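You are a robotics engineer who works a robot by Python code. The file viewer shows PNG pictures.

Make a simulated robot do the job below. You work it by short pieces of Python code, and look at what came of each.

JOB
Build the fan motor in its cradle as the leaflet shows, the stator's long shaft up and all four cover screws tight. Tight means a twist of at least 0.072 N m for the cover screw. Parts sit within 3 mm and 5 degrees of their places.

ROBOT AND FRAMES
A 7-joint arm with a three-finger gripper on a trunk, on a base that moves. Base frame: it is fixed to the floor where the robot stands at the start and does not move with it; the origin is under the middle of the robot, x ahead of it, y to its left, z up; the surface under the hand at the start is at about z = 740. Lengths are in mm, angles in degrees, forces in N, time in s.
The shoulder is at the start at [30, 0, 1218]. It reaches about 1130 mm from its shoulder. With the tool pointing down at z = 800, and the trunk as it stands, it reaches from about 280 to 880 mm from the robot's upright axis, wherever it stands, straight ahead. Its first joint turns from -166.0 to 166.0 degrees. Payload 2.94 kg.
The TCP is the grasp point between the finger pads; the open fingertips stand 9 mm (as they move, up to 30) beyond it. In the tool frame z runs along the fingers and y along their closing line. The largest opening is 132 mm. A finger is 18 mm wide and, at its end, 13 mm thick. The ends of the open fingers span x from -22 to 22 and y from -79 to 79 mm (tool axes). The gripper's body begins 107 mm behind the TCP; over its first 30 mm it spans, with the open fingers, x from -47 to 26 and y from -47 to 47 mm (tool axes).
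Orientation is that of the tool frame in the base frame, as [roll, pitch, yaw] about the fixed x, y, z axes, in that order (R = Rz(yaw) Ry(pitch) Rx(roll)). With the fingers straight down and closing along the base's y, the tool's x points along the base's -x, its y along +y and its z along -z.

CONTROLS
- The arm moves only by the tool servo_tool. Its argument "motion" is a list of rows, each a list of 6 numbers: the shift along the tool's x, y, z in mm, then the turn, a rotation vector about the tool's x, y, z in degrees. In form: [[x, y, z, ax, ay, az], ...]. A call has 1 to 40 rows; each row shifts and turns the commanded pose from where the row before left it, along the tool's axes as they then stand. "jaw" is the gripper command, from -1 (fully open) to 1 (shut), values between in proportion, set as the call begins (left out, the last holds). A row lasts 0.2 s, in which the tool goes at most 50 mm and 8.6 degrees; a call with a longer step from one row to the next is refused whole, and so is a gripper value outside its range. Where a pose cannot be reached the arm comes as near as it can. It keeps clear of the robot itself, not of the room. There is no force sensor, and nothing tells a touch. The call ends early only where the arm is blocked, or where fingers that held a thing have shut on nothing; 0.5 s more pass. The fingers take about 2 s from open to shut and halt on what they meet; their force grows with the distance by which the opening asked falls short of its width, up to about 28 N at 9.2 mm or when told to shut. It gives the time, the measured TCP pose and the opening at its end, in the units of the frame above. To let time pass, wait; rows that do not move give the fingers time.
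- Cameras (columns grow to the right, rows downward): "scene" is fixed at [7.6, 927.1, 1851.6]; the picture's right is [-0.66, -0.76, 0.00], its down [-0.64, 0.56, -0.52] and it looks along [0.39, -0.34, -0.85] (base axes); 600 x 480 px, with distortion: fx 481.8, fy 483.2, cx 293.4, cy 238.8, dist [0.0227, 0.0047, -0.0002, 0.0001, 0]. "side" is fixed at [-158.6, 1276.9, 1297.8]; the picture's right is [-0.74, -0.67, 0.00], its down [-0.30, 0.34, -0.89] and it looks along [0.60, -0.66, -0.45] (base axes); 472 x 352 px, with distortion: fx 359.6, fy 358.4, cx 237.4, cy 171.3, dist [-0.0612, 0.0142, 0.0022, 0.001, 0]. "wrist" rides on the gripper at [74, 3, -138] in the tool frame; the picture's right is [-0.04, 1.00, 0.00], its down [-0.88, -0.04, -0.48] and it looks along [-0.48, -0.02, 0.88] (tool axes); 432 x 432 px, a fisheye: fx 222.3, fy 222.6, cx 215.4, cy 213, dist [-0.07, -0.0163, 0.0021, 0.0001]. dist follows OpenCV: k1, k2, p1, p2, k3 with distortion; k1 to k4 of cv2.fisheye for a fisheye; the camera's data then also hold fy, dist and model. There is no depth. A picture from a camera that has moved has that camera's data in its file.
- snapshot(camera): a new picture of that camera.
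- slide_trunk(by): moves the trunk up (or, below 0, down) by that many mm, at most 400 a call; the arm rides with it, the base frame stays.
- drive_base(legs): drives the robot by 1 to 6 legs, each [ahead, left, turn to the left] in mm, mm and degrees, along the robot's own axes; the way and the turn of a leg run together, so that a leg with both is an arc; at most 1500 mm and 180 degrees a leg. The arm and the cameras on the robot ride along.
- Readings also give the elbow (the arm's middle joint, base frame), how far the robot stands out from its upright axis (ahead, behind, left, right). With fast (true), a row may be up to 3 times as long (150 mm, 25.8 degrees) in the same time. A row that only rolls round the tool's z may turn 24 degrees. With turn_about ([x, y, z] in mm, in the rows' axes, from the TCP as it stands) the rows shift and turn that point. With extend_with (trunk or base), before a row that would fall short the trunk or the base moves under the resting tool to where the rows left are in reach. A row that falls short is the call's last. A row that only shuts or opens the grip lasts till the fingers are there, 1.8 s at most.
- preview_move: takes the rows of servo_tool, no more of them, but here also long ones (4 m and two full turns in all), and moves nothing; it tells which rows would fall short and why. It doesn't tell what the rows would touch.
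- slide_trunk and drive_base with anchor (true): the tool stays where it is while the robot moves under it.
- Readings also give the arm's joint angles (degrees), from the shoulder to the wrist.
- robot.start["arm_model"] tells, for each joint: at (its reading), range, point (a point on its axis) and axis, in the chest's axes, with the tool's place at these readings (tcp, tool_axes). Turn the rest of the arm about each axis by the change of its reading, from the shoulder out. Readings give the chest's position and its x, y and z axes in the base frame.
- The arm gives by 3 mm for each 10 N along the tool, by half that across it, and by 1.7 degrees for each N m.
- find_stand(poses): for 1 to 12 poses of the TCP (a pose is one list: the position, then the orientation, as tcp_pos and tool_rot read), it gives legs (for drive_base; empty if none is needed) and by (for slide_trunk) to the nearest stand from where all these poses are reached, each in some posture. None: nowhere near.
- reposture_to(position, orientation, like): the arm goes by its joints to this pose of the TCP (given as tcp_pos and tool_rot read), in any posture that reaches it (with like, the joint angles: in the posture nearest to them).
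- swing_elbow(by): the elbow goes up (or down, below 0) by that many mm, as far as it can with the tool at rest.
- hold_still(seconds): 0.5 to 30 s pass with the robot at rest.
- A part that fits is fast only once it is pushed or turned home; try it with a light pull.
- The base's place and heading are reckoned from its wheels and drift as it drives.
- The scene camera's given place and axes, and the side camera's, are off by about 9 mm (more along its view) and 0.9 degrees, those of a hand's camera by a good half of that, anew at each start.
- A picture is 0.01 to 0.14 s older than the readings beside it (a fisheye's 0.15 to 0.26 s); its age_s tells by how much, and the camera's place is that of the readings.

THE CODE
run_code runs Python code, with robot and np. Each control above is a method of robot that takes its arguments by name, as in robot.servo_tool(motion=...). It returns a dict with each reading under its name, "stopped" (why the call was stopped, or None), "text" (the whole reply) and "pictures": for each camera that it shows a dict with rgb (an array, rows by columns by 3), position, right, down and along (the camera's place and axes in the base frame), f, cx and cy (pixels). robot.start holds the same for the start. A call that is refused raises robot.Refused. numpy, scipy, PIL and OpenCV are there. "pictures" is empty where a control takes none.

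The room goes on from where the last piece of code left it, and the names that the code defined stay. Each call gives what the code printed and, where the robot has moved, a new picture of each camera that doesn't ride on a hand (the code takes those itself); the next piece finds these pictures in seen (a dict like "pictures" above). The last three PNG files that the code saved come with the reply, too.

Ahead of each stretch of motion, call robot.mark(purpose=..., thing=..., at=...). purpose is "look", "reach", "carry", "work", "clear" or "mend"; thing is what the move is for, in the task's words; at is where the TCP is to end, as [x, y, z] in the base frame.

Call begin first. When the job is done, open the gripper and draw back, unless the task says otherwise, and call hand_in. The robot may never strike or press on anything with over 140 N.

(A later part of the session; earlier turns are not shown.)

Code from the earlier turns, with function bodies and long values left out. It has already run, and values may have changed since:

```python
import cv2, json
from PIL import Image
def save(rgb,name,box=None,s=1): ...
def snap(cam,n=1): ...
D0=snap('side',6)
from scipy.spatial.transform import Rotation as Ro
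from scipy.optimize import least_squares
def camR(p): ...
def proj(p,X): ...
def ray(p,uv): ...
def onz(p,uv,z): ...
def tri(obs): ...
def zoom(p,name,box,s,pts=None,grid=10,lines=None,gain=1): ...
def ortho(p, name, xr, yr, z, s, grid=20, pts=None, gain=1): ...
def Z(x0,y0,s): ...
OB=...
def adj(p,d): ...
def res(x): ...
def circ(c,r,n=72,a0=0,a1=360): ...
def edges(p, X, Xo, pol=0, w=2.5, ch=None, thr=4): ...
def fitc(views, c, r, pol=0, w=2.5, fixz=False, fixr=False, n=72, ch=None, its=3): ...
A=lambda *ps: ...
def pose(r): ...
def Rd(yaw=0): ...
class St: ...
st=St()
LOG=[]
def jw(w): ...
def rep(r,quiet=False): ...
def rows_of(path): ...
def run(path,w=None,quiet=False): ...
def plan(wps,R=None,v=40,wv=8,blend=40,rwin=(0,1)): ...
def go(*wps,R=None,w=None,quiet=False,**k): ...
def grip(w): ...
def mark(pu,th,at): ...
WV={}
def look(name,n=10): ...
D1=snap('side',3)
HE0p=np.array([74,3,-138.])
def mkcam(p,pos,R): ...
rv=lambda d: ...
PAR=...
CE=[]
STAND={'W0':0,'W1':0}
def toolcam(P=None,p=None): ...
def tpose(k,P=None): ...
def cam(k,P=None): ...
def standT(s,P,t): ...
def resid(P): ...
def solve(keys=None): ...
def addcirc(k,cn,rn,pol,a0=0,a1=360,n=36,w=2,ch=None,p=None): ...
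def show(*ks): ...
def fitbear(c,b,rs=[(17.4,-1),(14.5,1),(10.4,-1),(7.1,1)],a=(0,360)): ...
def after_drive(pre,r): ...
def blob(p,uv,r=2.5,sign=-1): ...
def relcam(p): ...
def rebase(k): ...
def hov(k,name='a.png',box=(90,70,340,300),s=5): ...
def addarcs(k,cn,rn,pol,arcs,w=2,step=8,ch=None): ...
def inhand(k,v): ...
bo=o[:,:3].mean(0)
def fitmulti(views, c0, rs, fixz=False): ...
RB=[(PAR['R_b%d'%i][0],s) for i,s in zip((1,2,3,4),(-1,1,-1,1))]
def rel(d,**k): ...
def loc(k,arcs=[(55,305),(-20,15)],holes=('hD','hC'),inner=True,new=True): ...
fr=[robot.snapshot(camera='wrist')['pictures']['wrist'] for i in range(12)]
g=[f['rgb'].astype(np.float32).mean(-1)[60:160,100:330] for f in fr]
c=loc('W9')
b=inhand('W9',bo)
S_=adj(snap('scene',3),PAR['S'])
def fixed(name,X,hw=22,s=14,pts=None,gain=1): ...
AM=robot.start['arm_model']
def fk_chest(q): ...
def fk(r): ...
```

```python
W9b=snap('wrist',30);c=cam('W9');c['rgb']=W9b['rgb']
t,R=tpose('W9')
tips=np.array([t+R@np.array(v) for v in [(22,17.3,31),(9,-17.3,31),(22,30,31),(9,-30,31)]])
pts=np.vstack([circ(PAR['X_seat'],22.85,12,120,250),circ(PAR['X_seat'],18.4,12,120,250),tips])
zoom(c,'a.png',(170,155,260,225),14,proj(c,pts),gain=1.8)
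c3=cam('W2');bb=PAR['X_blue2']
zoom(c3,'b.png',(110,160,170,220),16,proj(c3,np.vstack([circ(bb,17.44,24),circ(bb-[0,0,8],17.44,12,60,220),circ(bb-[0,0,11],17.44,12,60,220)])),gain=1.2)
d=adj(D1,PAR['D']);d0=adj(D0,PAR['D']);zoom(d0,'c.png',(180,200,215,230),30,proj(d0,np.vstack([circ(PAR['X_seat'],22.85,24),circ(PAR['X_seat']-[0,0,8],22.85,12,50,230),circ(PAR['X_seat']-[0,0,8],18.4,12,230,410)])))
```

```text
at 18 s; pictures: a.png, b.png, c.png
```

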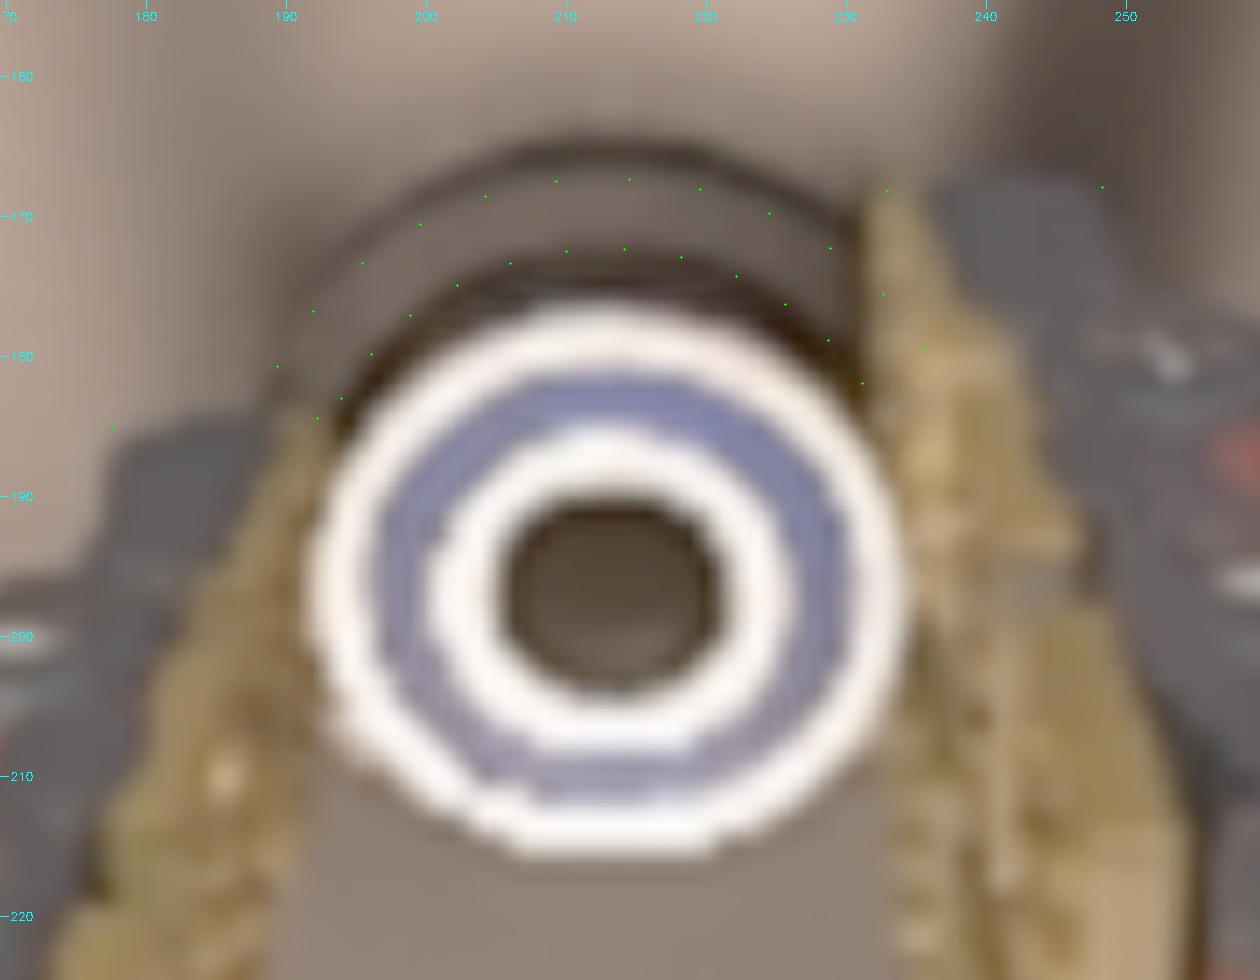

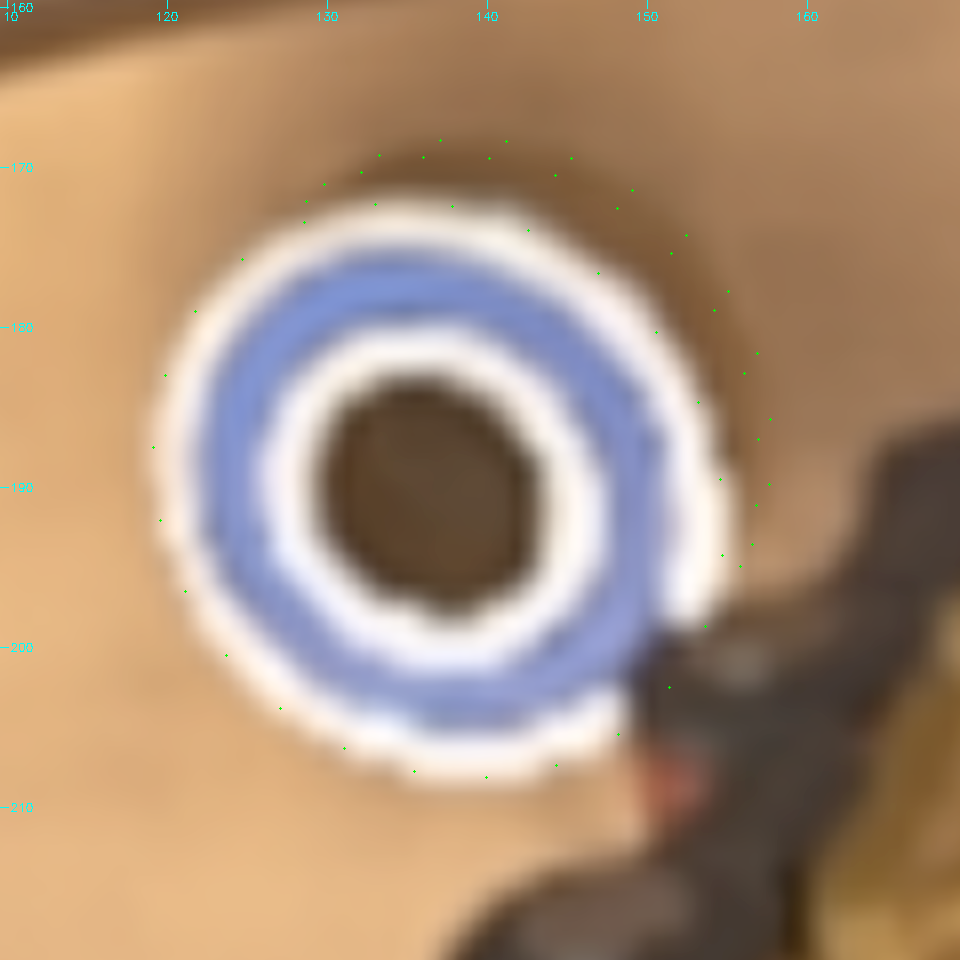

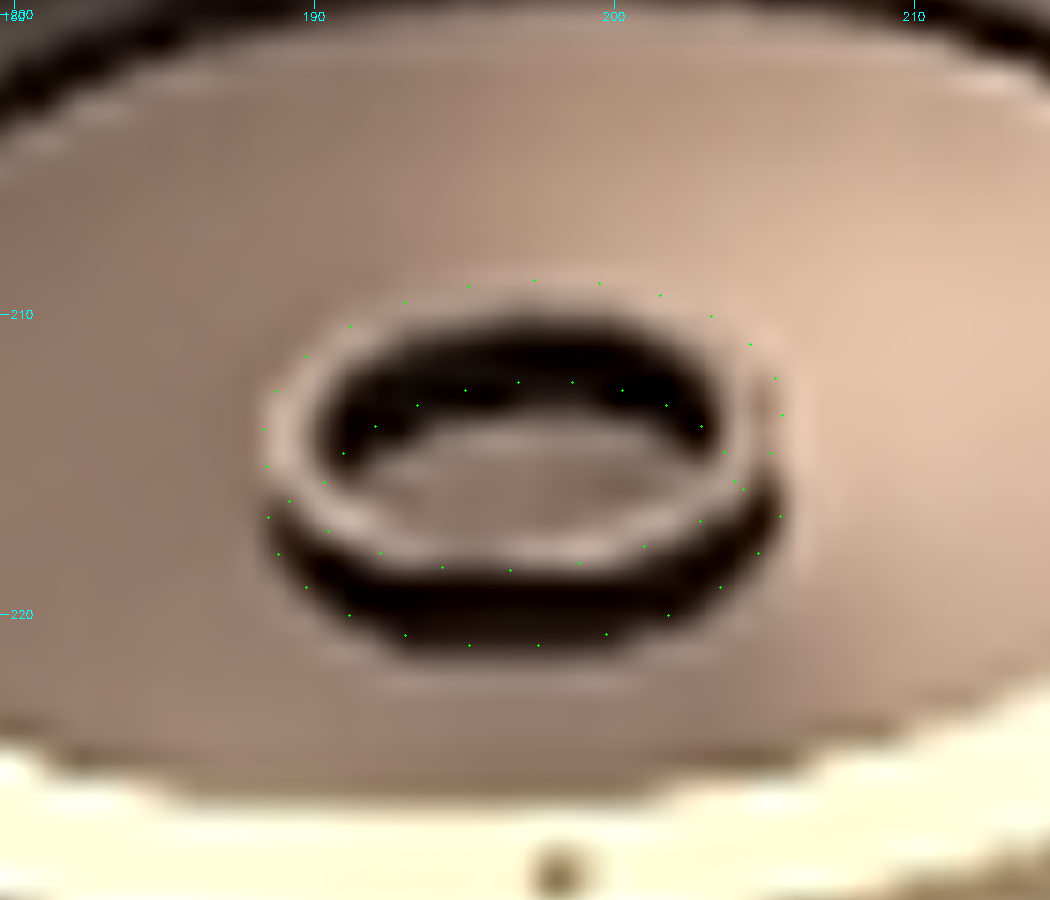

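```python
def rep(r,quiet=False):
    st.r=r;p,R=pose(r);LOG.append((st.cp.copy(),st.cR.copy(),{k:v for k,v in r.items() if k!='pictures'}));t,Rf=fk(r);st.e=t-st.cp
    if not quiet or r['stopped']: print('t',r['t'],'cmd',st.cp,'w',r['gripper_width'],'| tcp-cmd',p-st.cp,'fk-cmd',t-st.cp,'rot-cmd',Ro.from_matrix(R@st.cR.T).as_rotvec(degrees=True),'chest',r['chest position'],r['stopped'] or '')
mark('work','blue bearing',[450,755,788])
a=st.cp.copy()
run([(a+[-.2,-.7,0],st.cR),(a+[-.2,-.7,-1.2],st.cR),(a+[-.2,-.7,-1.6],st.cR)])
c=loc('W10');b=inhand('W10',bo);print('bearing',b,'delta',PAR['X_seat']-b)
zoom(c,'a.png',(170,155,260,225),10,gain=1.8)
```

```text
t 18.2 cmd [449.98 756.4  786.58] w 34.5 | tcp-cmd [0.32 3.5  3.42] fk-cmd [-2.32  0.45  7.72] rot-cmd [0. 0. 0.] chest [61.4, 375.2, 1217.6] 
cost 229.08634511957985 1868
cost 222.4362905380739 1868
W10 V [ 0.02 -1.35  3.71 -0.01 -0.12  0.1 ] tool [450.01 755.04 790.29]
bearing [450.57 755.18 765.99] delta [-0.22 -0.22 -8.09]
at 18 s; pictures: scene, side, a.png
```

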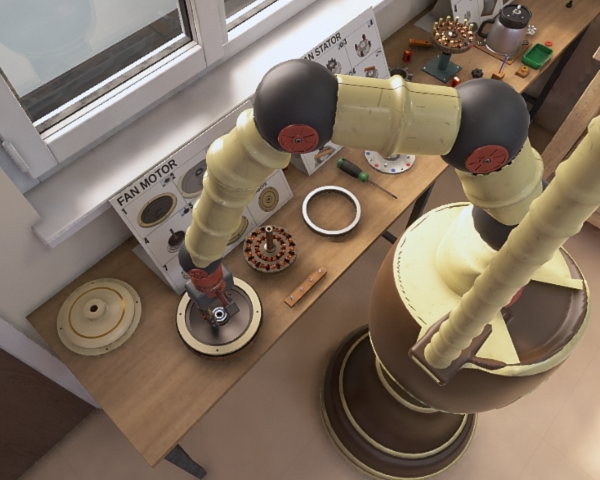

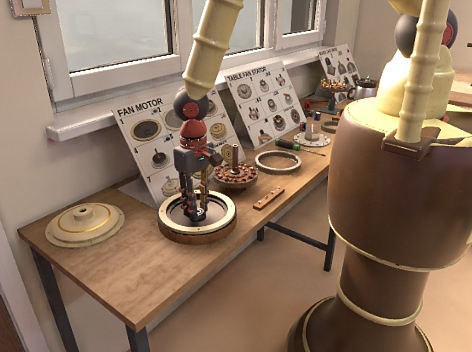

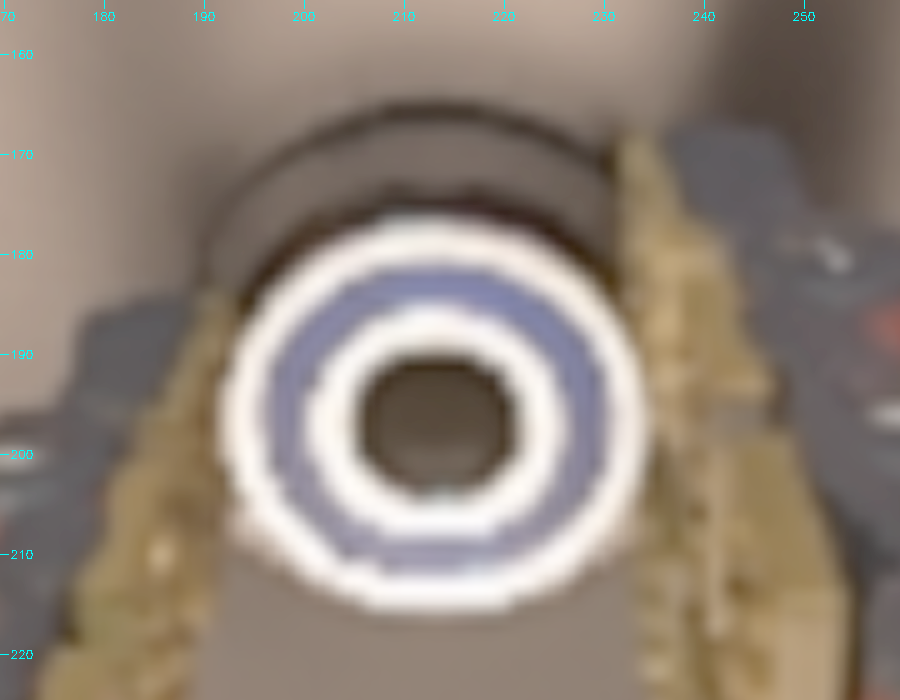

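```python
a=st.cp.copy()
run([(a+[0,0,1.5],st.cR)]*4,w=44)
c=loc('W11')
x=fitmulti([(c,0,360)],onz(c,blob(c,(213,195),11),762),RB);print(x)
zoom(c,'a.png',(170,155,260,225),10,gain=1.5);fixed('b.png',b)
```

```text
t 19.1 cmd [449.98 756.4  788.08] w 44.4 | tcp-cmd [0.32 3.1  1.52] fk-cmd [-2.54  0.03  5.61] rot-cmd [0. 0. 0.] chest [61.8, 375.3, 1217.5] 
cost 231.2682285731669 1952
cost 231.39429900800562 1951
W11 V [ 0.05 -1.79  1.8  -0.02 -0.08  0.11] tool [450.03 754.61 789.88]
[450.55 755.01 757.67  -0.02]
at 19 s; pictures: scene, side, a.png, b.png
```

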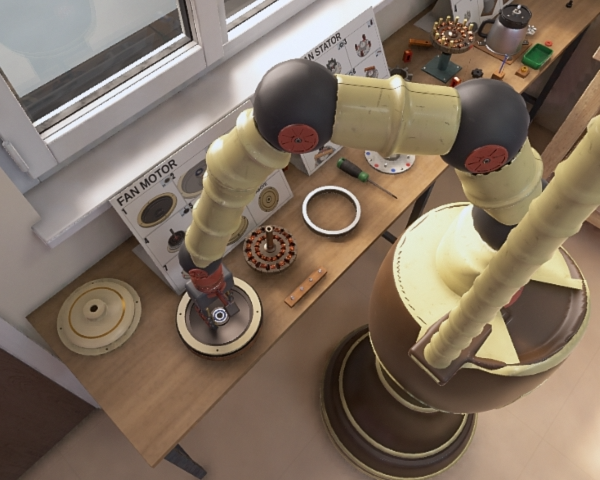

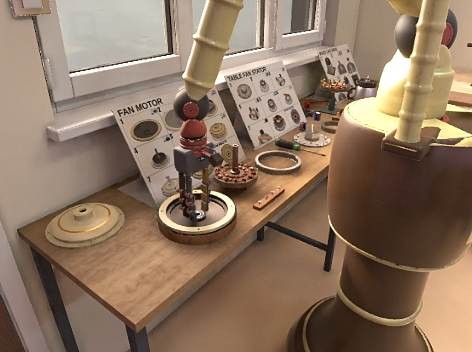

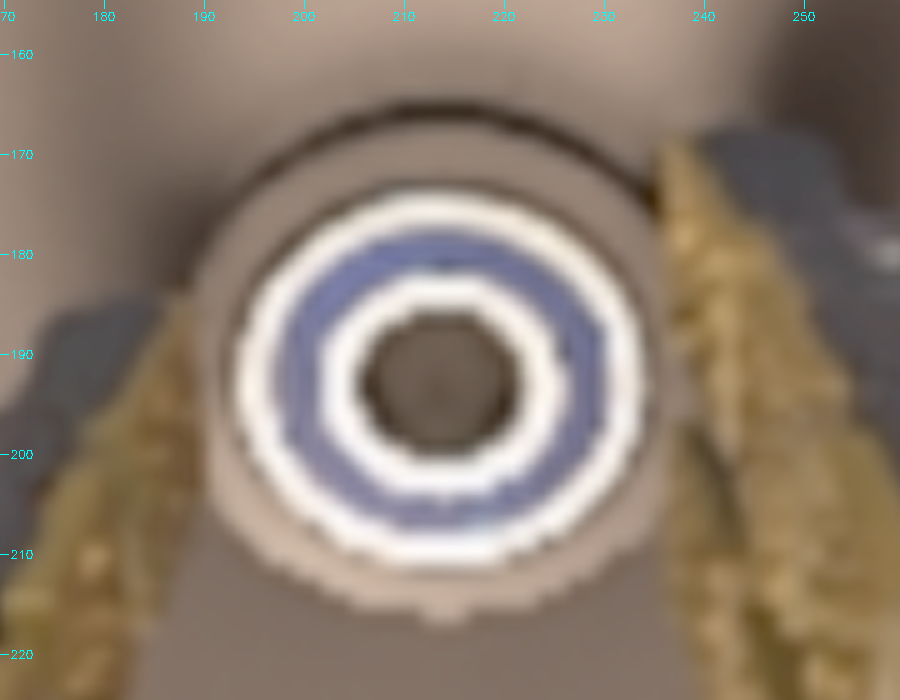

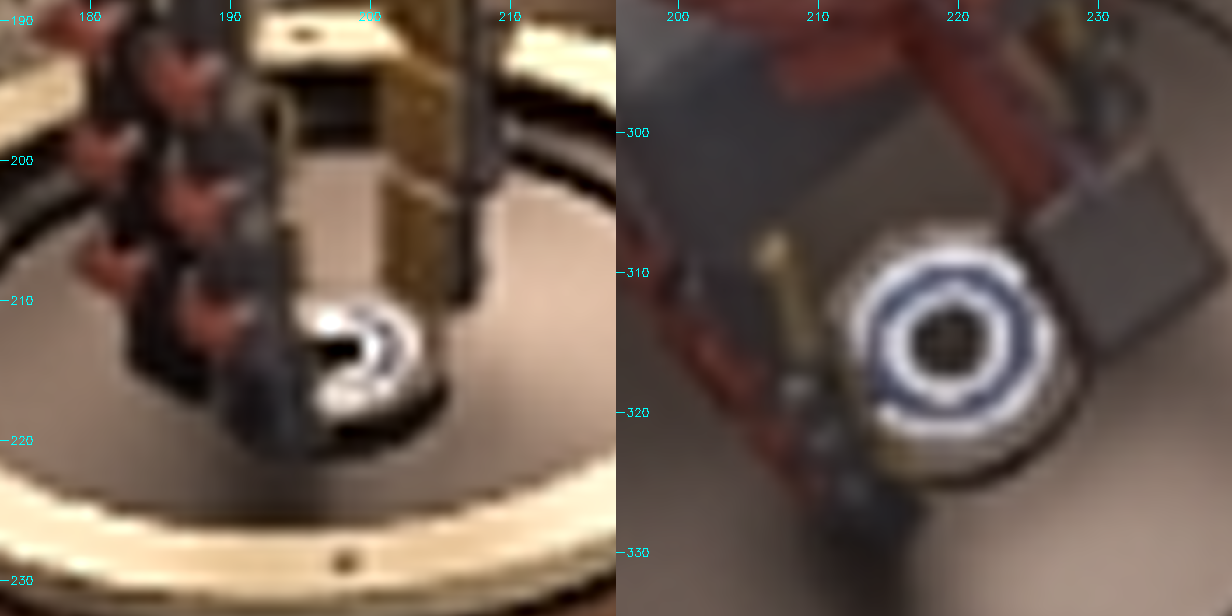

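```python
def go(*wps,R=None,w=None,quiet=False,**k):
    path=plan(wps,R,**k)
    a=path[-2][0] if len(path)>1 else st.cp;d=path[-1][0]-a;n=np.linalg.norm(d)
    if n>3: path=path[:-1]+[(path[-1][0]-d/n*1.0,path[-1][1]),path[-1]]   # ease into the stop
    return run(path,w,quiet)
mark('clear','blue bearing',[450,756,835])
run(plan([[448,752,835]],v=30))
mark('reach','rotor ring',[493,338,766])
go([430,690,858],[430,450,858],[492.5,338,845],[492.5,338,800],w=98,blend=60)
W12=look('W12');W12['sig']=2;STAND['W12']=1;PAR['V_W12']=PAR['V_W8'].copy();c=cam('W12')
zoom(c,'a.png',(0,0,432,432),3,proj(c,np.vstack([circ(PAR['X_ring'],80.4),[PAR['X_'+n] for n in OB]])),grid=20)
```

```text
t 20.3 cmd [448. 752. 835.] w 44.4 | tcp-cmd [-1.6  1.9  1.1] fk-cmd [-3.49 -0.02  4.96] rot-cmd [-0.   0.   0.1] chest [61.9, 375.5, 1217.5] 
t 23.5 cmd [492.5 338.  800. ] w 97.6 | tcp-cmd [-0.3  1.4 -1. ] fk-cmd [-2.28 -0.57  1.39] rot-cmd [0.1 0.1 0.1] chest [62.9, 371.0, 1217.4]
at 23 s; pictures: scene, side, a.png
```

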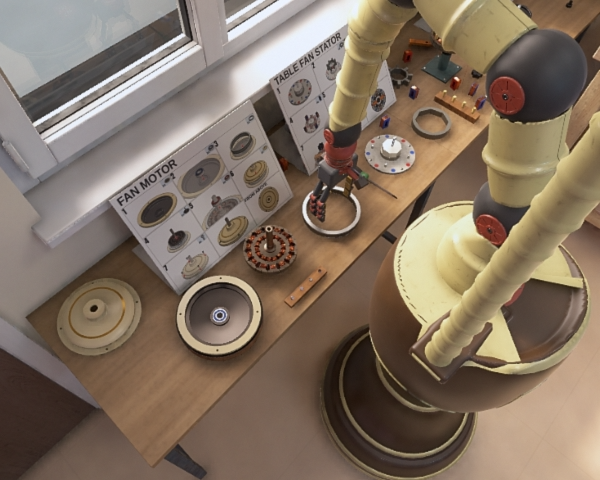

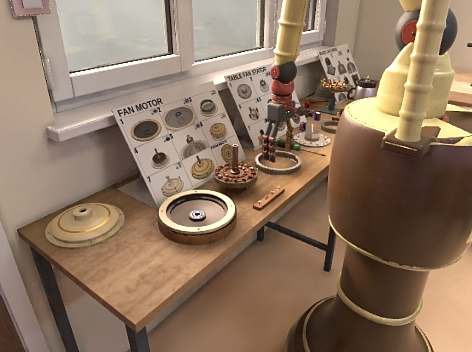

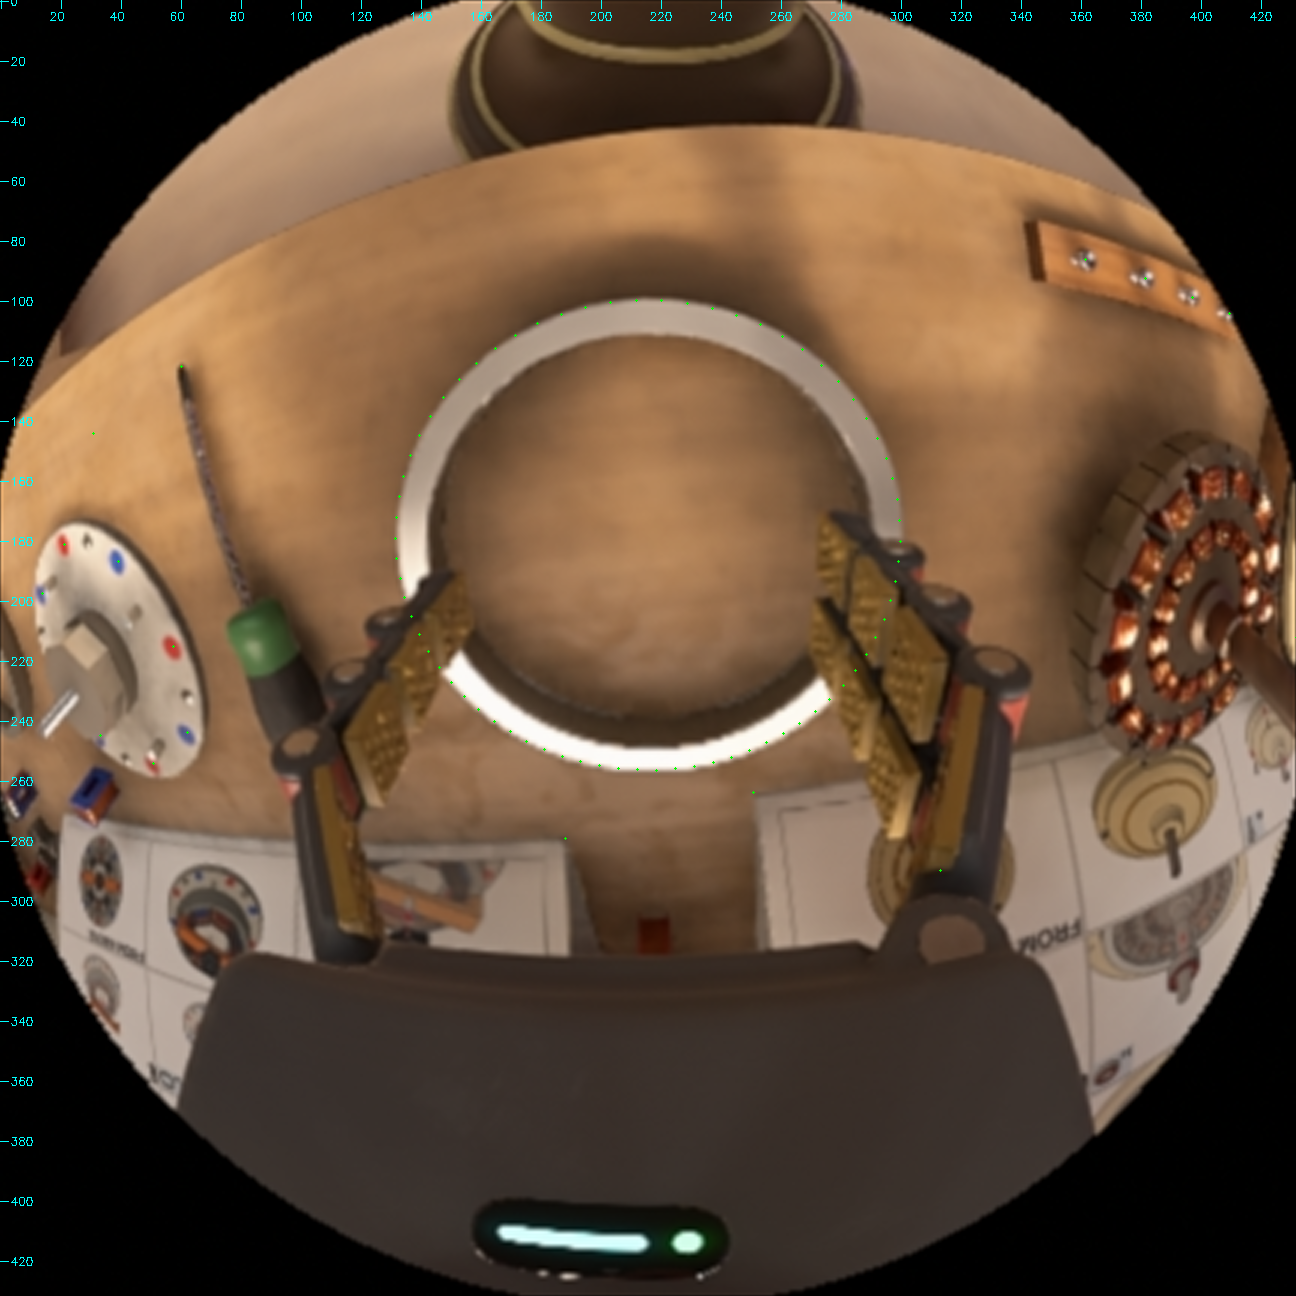

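```python
zz=Z(0,0,3)
for n,uv in [('dotb2',(117,561)),('dotr',(171,647)),('dotb',(186,734)),('dotr2',(63,544))]: OB[n]['W12']=blob(W12,zz(*uv),4.5)
for n,uv in [('tip',(181,365)),('s1',(1085,259)),('s2',(1143,278))]: OB[n]['W12']=zz(*uv)
for rn,pol in(('ro',-1),('ri',1)): addarcs('W12','ring',rn,pol,[(110,270),(-50,45)],3,ch=[0,0,1])
for k in('W1','W2','W3'): WV[k]['sig']=1.5
for k in('W9','W10','W11'):
    STAND.pop(k);PAR.pop('V_'+k);CE[:]=[e for e in CE if e[0]!=k]
solve();show('he','V_W8','V_W12','X_ring','R_ro','R_ri','X_fl','X_seat','zt','X_blue2','L_W1','X_tip')
c=cam('W12');t,R=tpose('W12');w=97.6/2
tips=np.array([t+R@np.array(v) for L in (24,) for v in [(22,w,L),(9,-w,L),(22,w+13,L),(9,-w-13,L),(-4,w,L),(-22,w,L),(-9,-w,L)]])
zoom(c,'a.png',(100,160,340,270),6,proj(c,np.vstack([tips,circ(PAR['X_ring']-[0,0,20],69.4,12,-50,50)])))
zoom(c,'b.png',(335,65,415,115),14)
```

```text
cost 222.040793614042 1784
he [ 3.15 -0.82 -6.4  -0.76 -0.37 -0.31] +- [0.4  0.46 1.34 0.1  0.1  0.1 ]
V_W8 [-0.33 -2.89  0.8   0.07 -0.17  0.12] +- [1.25 1.31 0.61 0.13 0.14 0.15]
V_W12 [ 0.29 -3.27  0.14  0.22  0.19  0.1 ] +- [0.7  0.75 0.56 0.12 0.14 0.1 ]
X_ring [492.54 337.65 757.82] +- [1.   0.75 1.35]
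R_ro [80.21] +- [0.18]
R_ri [69.5] +- [0.16]
X_fl [450.32 754.35 774.59] +- [1.42 1.31 1.37]
X_seat [450.27 754.36 757.92] +- [1.42 1.31 1.42]
zt [739.08] +- [1.62]
X_blue2 [405.96  34.57 747.16] +- [0.99 0.66 1.59]
L_W1 [31.02] +- [1.08]
X_tip [402.48 164.79 741.75] +- [0.92 0.63 1.43]
at 23 s; pictures: a.png, b.png
```

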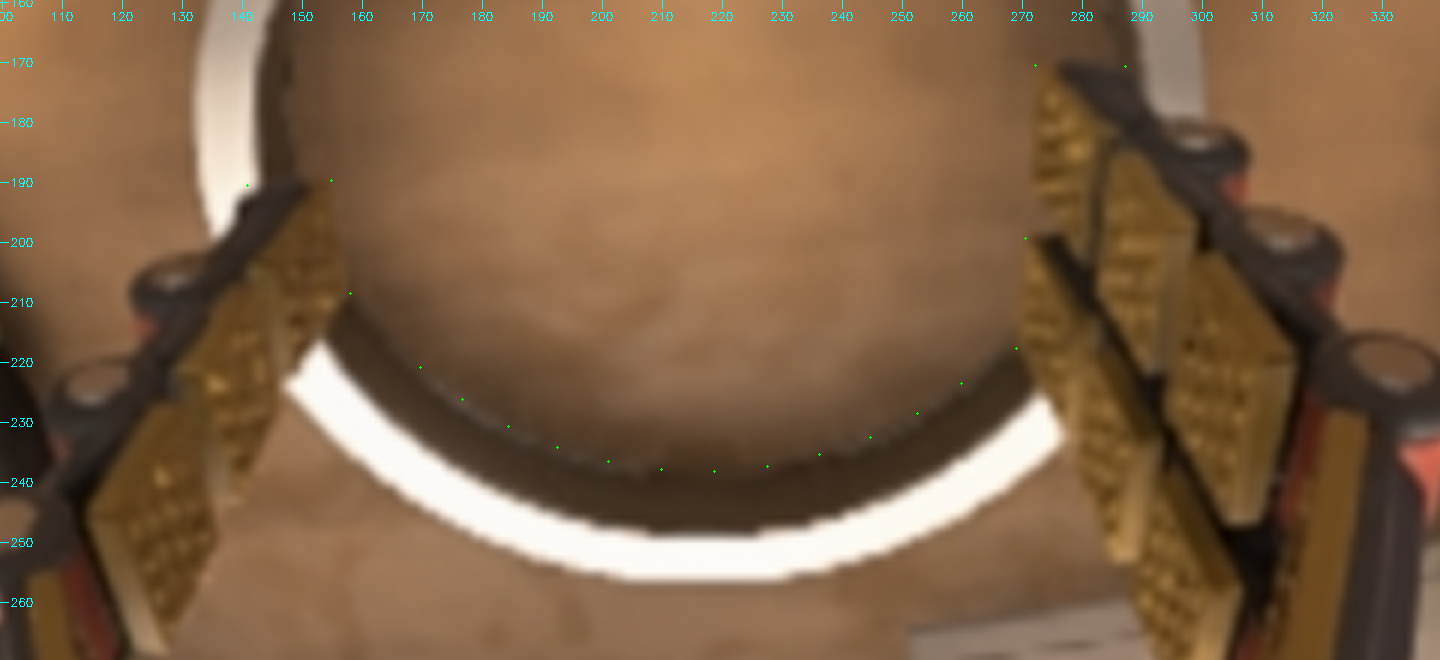

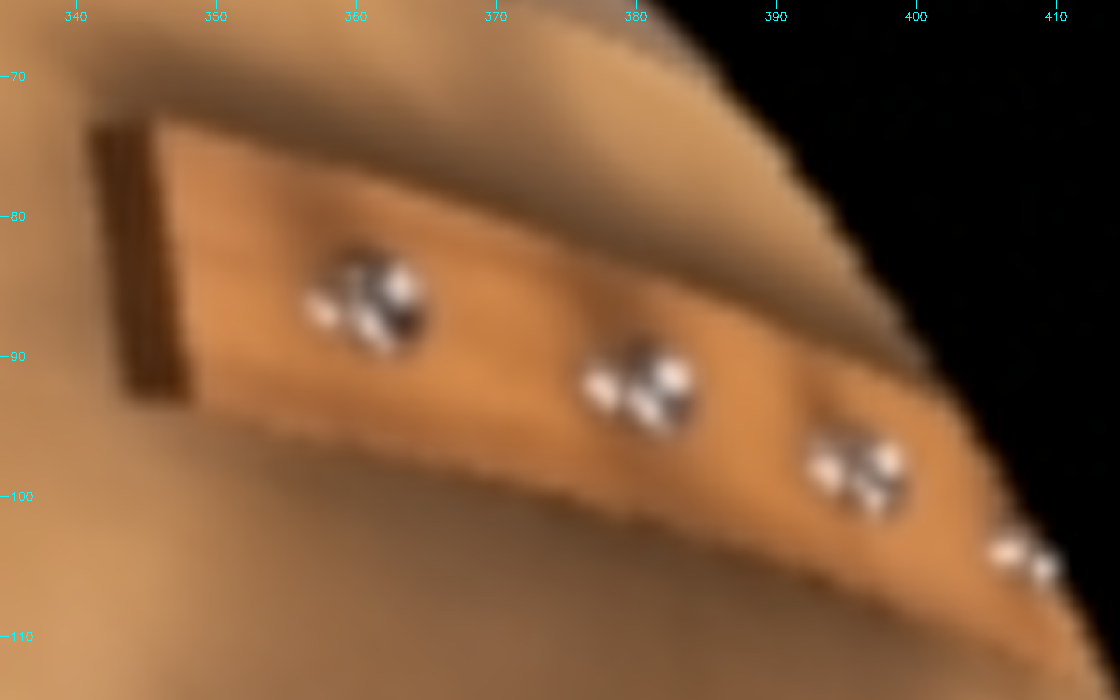

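```python
rel([-.2,1.4,-34.5],v=16)
grip(132)
W13=look('W13');zoom(W13,'a.png',(80,80,360,300),5)
```

```text
t 24.7 cmd [492.3 339.4 765.5] w 97.6 | tcp-cmd [ 1.1  3.4 -0.6] fk-cmd [-1.84 -0.76  1.82] rot-cmd [0.1 0.  0.1] chest [63.0, 370.8, 1217.4] 
t 26.1 cmd [492.3 339.4 765.5] w 132.0 | tcp-cmd [1.2 1.7 0.6] fk-cmd [-2.38 -1.29  2.21] rot-cmd [-0.   0.1  0.1] chest [63.0, 370.7, 1217.4]
at 26 s; pictures: scene, side, a.png
```

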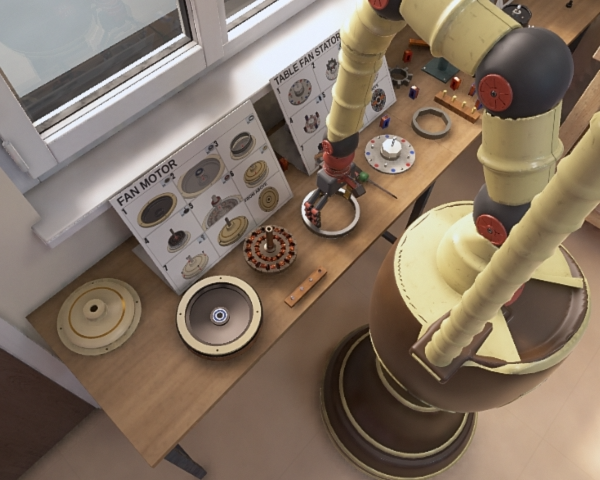

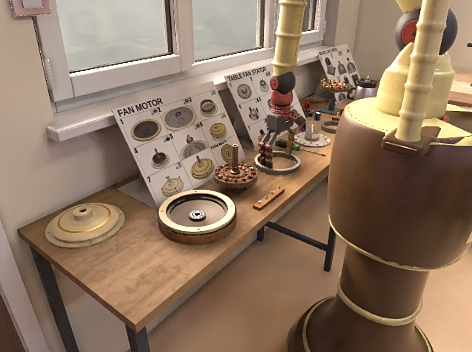

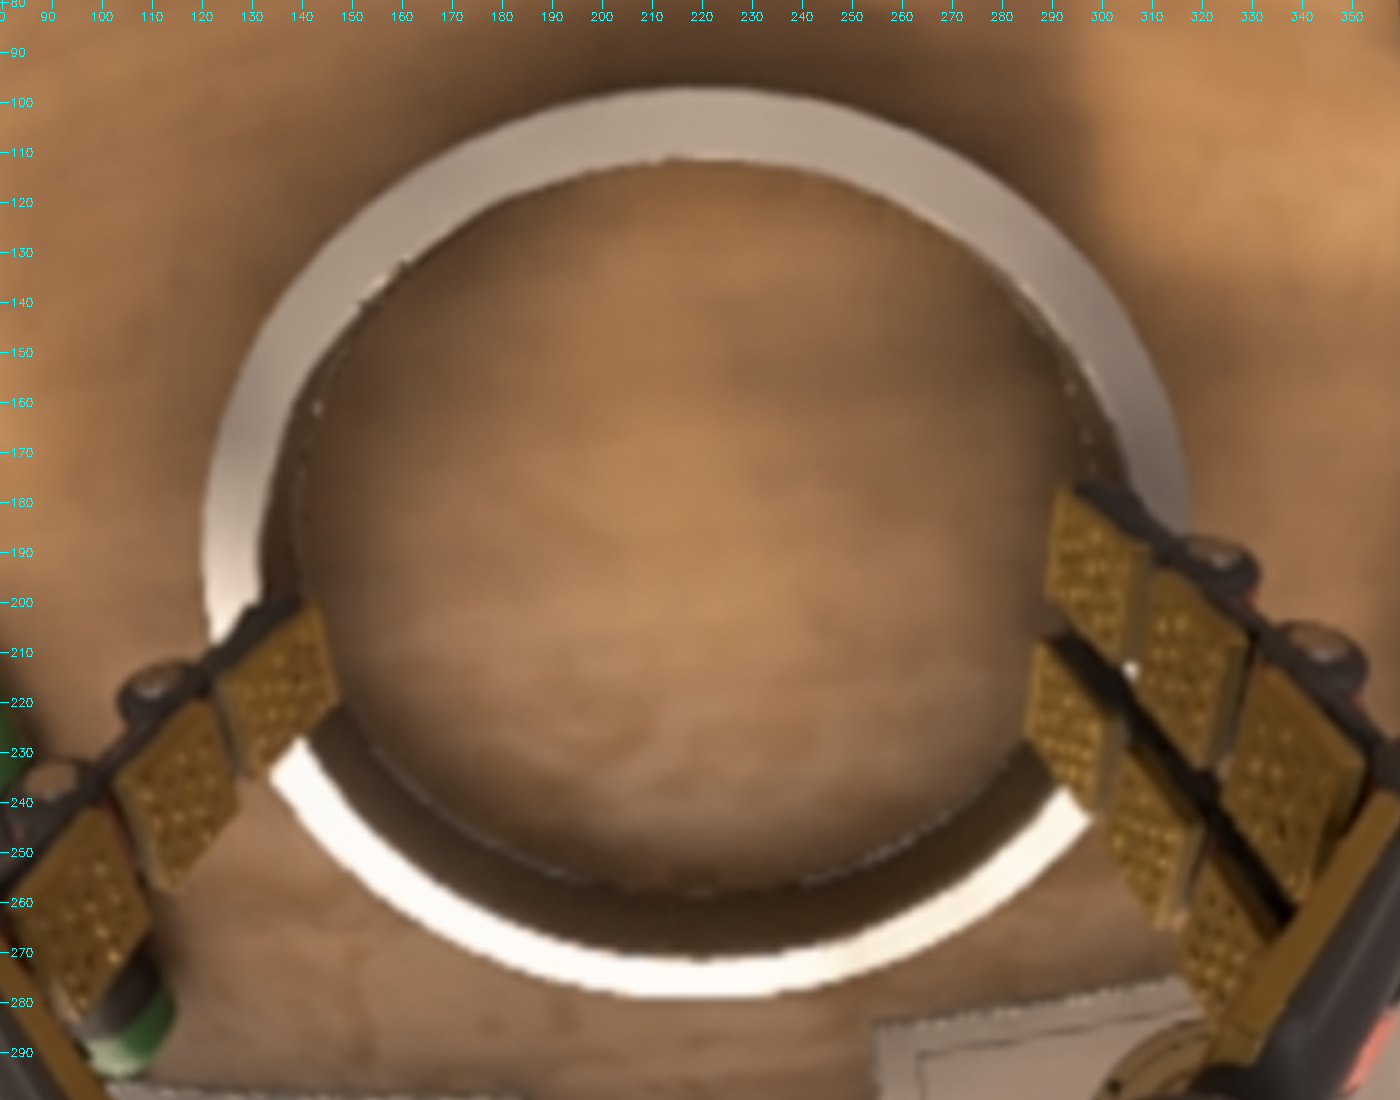

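```python
mark('mend','rotor ring',[493,267,775])
grip(100)
go([492.3,339.4,808],[492.3,268,808],w=36,v=16,blend=25)
W14=look('W14');W14['sig']=2;STAND['W14']=1;PAR['V_W14']=PAR['V_W12'].copy();c=cam('W14')
zoom(c,'a.png',(0,60,432,330),3.3,proj(c,np.vstack([circ(PAR['X_ring'],80.2),[PAR['X_'+n] for n in OB]])),grid=20)
```

```text
t 27.2 cmd [492.3 339.4 765.5] w 99.7 | tcp-cmd [-0.5  3.5 -0.1] fk-cmd [-1.85 -0.68  2.27] rot-cmd [0.3 0.  0.1] chest [63.1, 371.0, 1217.4] 
t 30.3 cmd [492.3 268.  808. ] w 36.3 | tcp-cmd [ 0.   3.2 -0.4] fk-cmd [-1.79 -0.22  2.6 ] rot-cmd [ 0.2 -0.1  0.1] chest [63.5, 370.1, 1217.6]
at 30 s; pictures: scene, side, a.png
```

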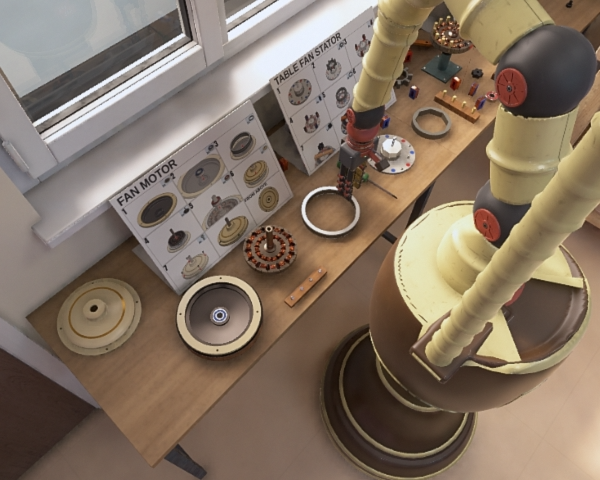

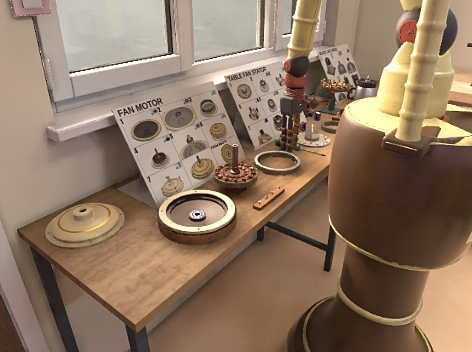

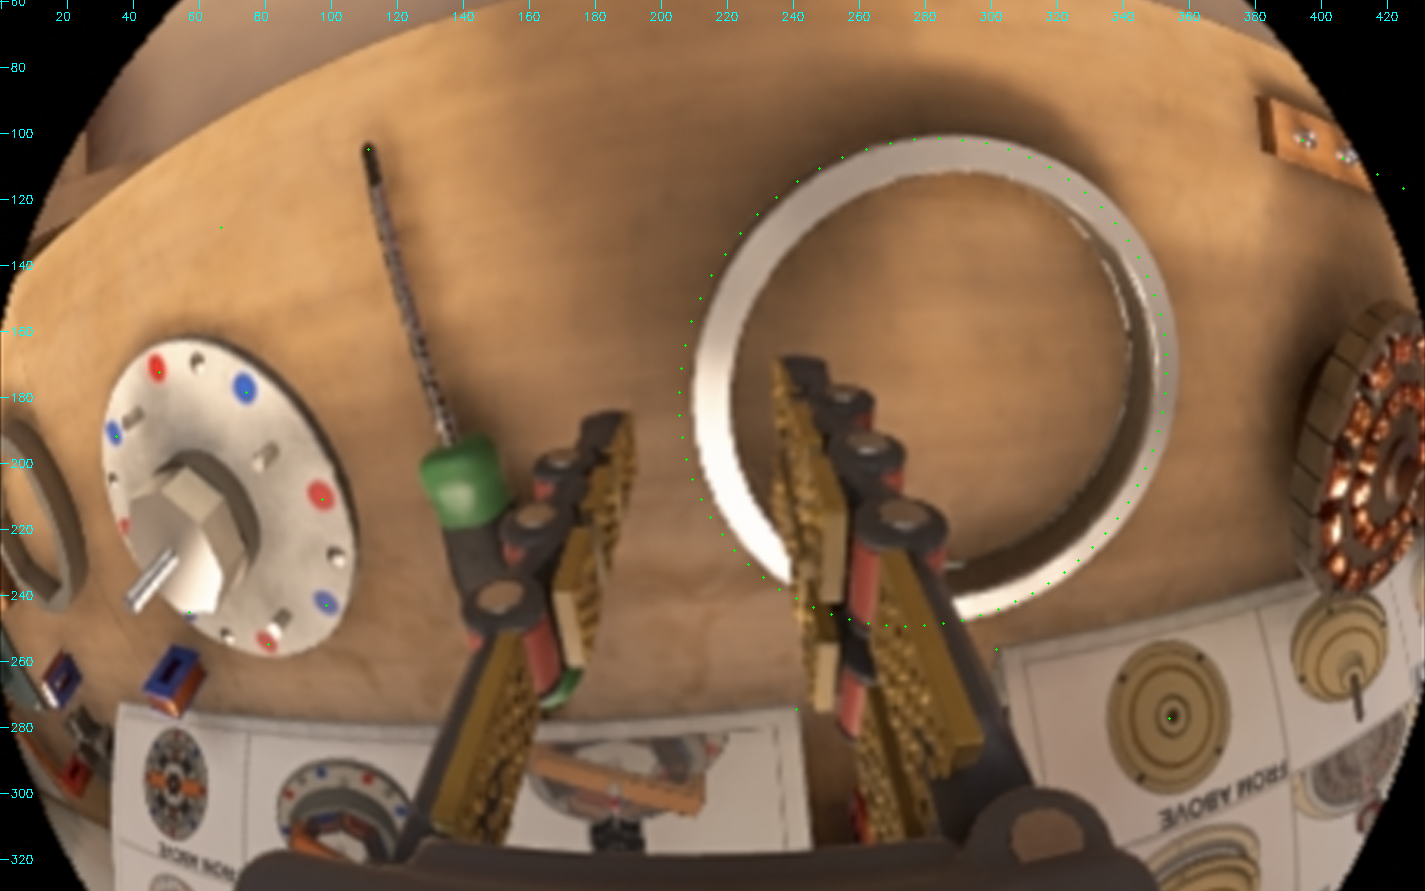

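```python
zz=Z(0,60,3.3)
for n,uv in [('dotb2',(245,388)),('dotr',(321,495)),('dotb',(326,602)),('dotr2',(157,367)),('dotb4',(114,433)),('tip',(367,141))]: OB[n]['W14']=zz(*uv)
OB['Lc']['W14']=blob(W14,zz(1173,716),2.2);solve(['V_W14']);c=cam('W14')
RR=[(80.21,-1),(69.5,1)]
x,m,E=fitc([(c,20,290)],PAR['X_ring']+[-1,4,0],80.2,-1,w=3,fixz=True,ch=[0,0,1]);print(x,m)
t,R=tpose('W14');print(PAR['V_W14'],t)
d=np.array([x[0],x[1]-73.05,774.3])-t;print(d)
rel(d,v=16);grip(0)
W15=look('W15');zoom(W15,'a.png',(130,80,400,300),5)
```

```text
cost 227.02525057417137 1810
[493.24 341.18 757.82  80.2 ] 0.0848842913600536
[ 2.1  -3.96 -1.14  0.2  -0.13  0.11] [494.4  264.04 806.86]
[ -1.16   4.09 -32.56]
t 31.6 cmd [491.14 272.09 775.44] w 36.3 | tcp-cmd [0.16 2.71 0.16] fk-cmd [-3.28  0.22  1.72] rot-cmd [ 0.2 -0.1  0.1] chest [63.6, 370.1, 1217.6] 
t 32.8 cmd [491.14 272.09 775.44] w 13.5 | tcp-cmd [1.16 2.61 0.16] fk-cmd [-1.01 -0.66  2.34] rot-cmd [ 0.2 -0.1 -0.1] chest [63.8, 370.0, 1217.6]
at 33 s; pictures: scene, side, a.png
```

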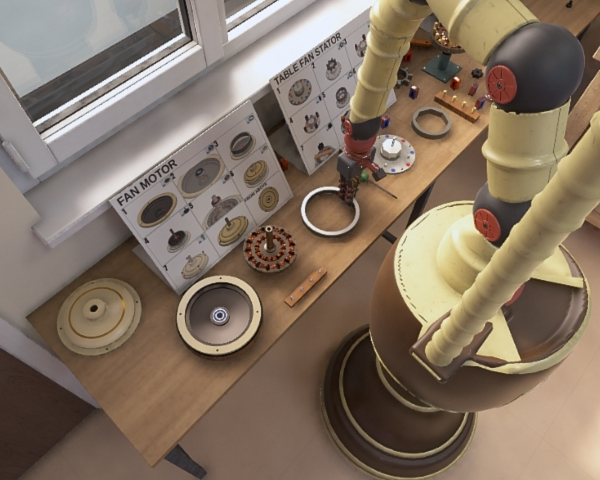

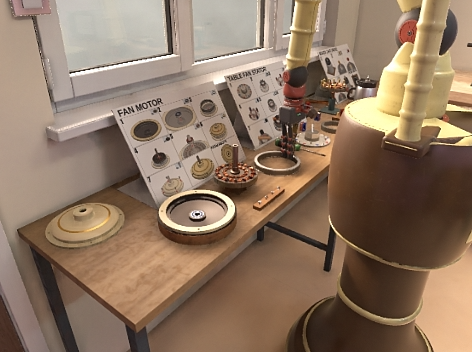

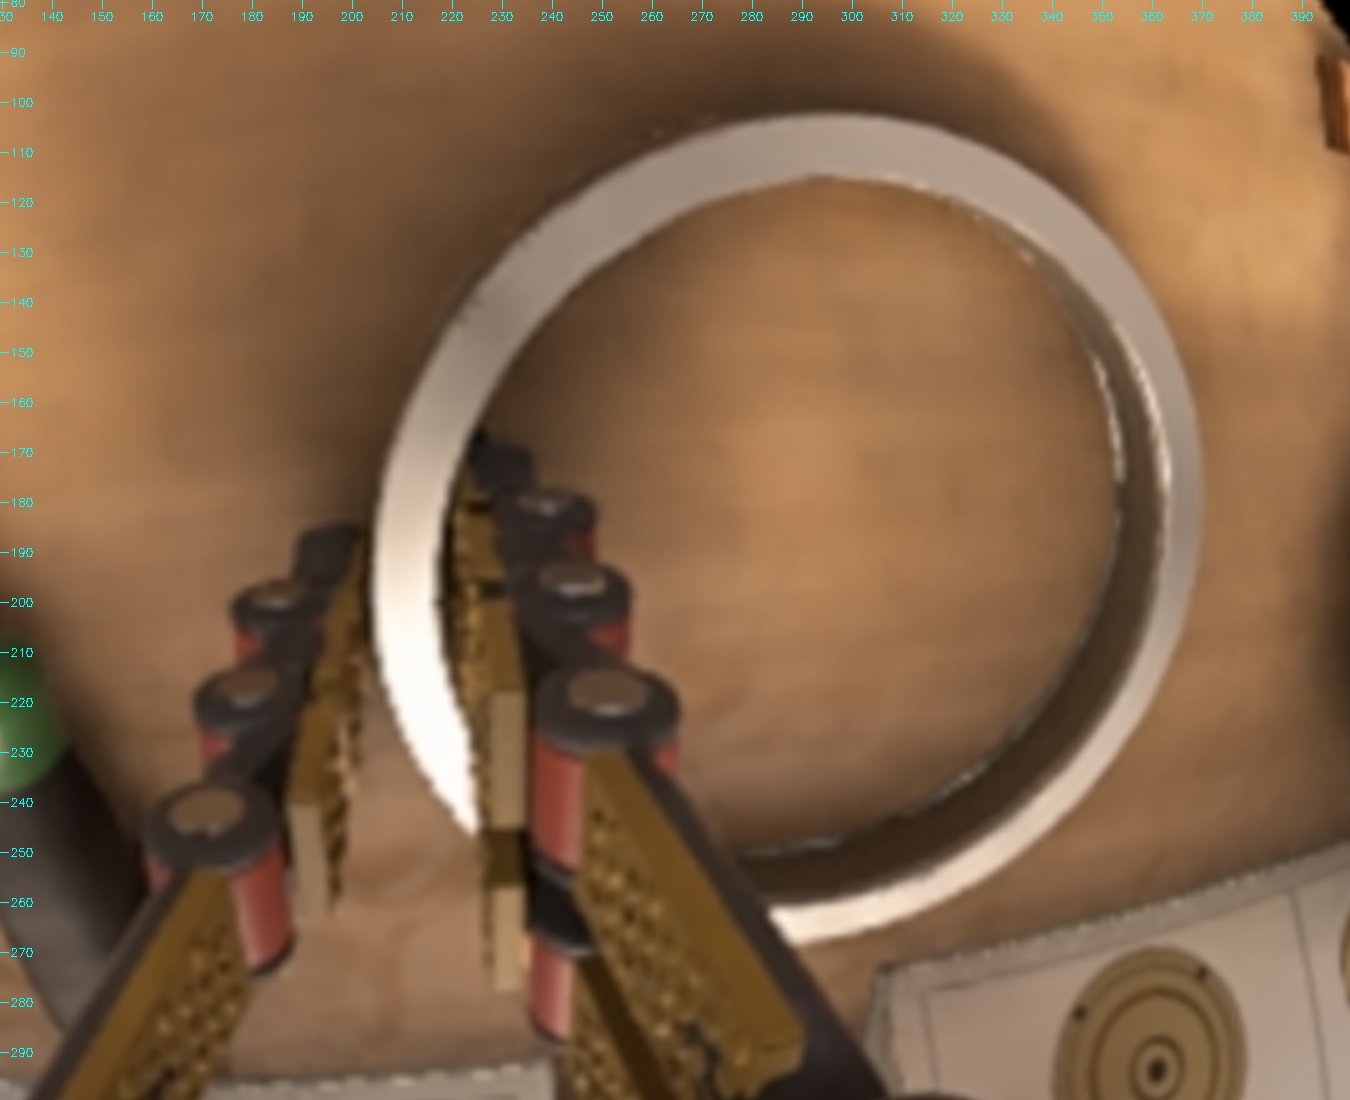

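```python
def circ3(y,r,n,a0,a1): return circ([0,0,0],r,n,a0,a1)@rv([y[3],y[4],0]).T+y[:3]
def fittilt(views,y0,rs,ch=[0,0,1],ws=(5,3,1.5,1.2),tiltw=0):
    x=np.r_[y0,np.zeros(len(views))]
    for w in ws:
        E=[[edges(p,circ3(x,r,48,a0,a1),circ3(x,r+1,48,a0,a1),pol,w,ch) for r,pol in rs] for p,a0,a1 in views]
        def f(y): return np.concatenate([((((proj(p,circ3(y,r,48,a0,a1))-e[0])*e[1]).sum(1))-pol*y[5+i])[e[2]] for i,((p,a0,a1),Es) in enumerate(zip(views,E)) for (r,pol),e in zip(rs,Es)]+[y[5:]*3,y[3:5]*tiltw])
        o=least_squares(f,x,loss='soft_l1',f_scale=.25);x=o.x
    return x,np.median(abs(o.fun))
y15,m=fittilt([(relcam(W15),15,285)],[0,73,-16.5,0,0],RR);print(y15,m)
mark('carry','rotor ring',[450,683,806])
rel([0,0,30],v=12)
W16=look('W16');y16,m=fittilt([(relcam(W16),15,285)],y15[:5],RR);print(y16,m)
zoom(W16,'a.png',(130,80,400,300),4,proj(relcam(W16),circ3(y16,80.2,60,0,360)));fixed('b.png',[493,320,790],36,9)
```

```text
[ -0.02  73.12 -16.97   0.21   0.08  -0.1 ] 0.10471389123573516
t 34.6 cmd [491.14 272.09 805.44] w 13.5 | tcp-cmd [0.06 2.71 0.86] fk-cmd [-2.4  -0.3   2.46] rot-cmd [ 0.4 -0.1  0.1] chest [64.0, 369.9, 1217.6] 
[ -0.14  73.31 -20.16  -1.9    0.27  -0.14] 0.15056999333179252
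at 35 s; pictures: scene, side, a.png, b.png
```

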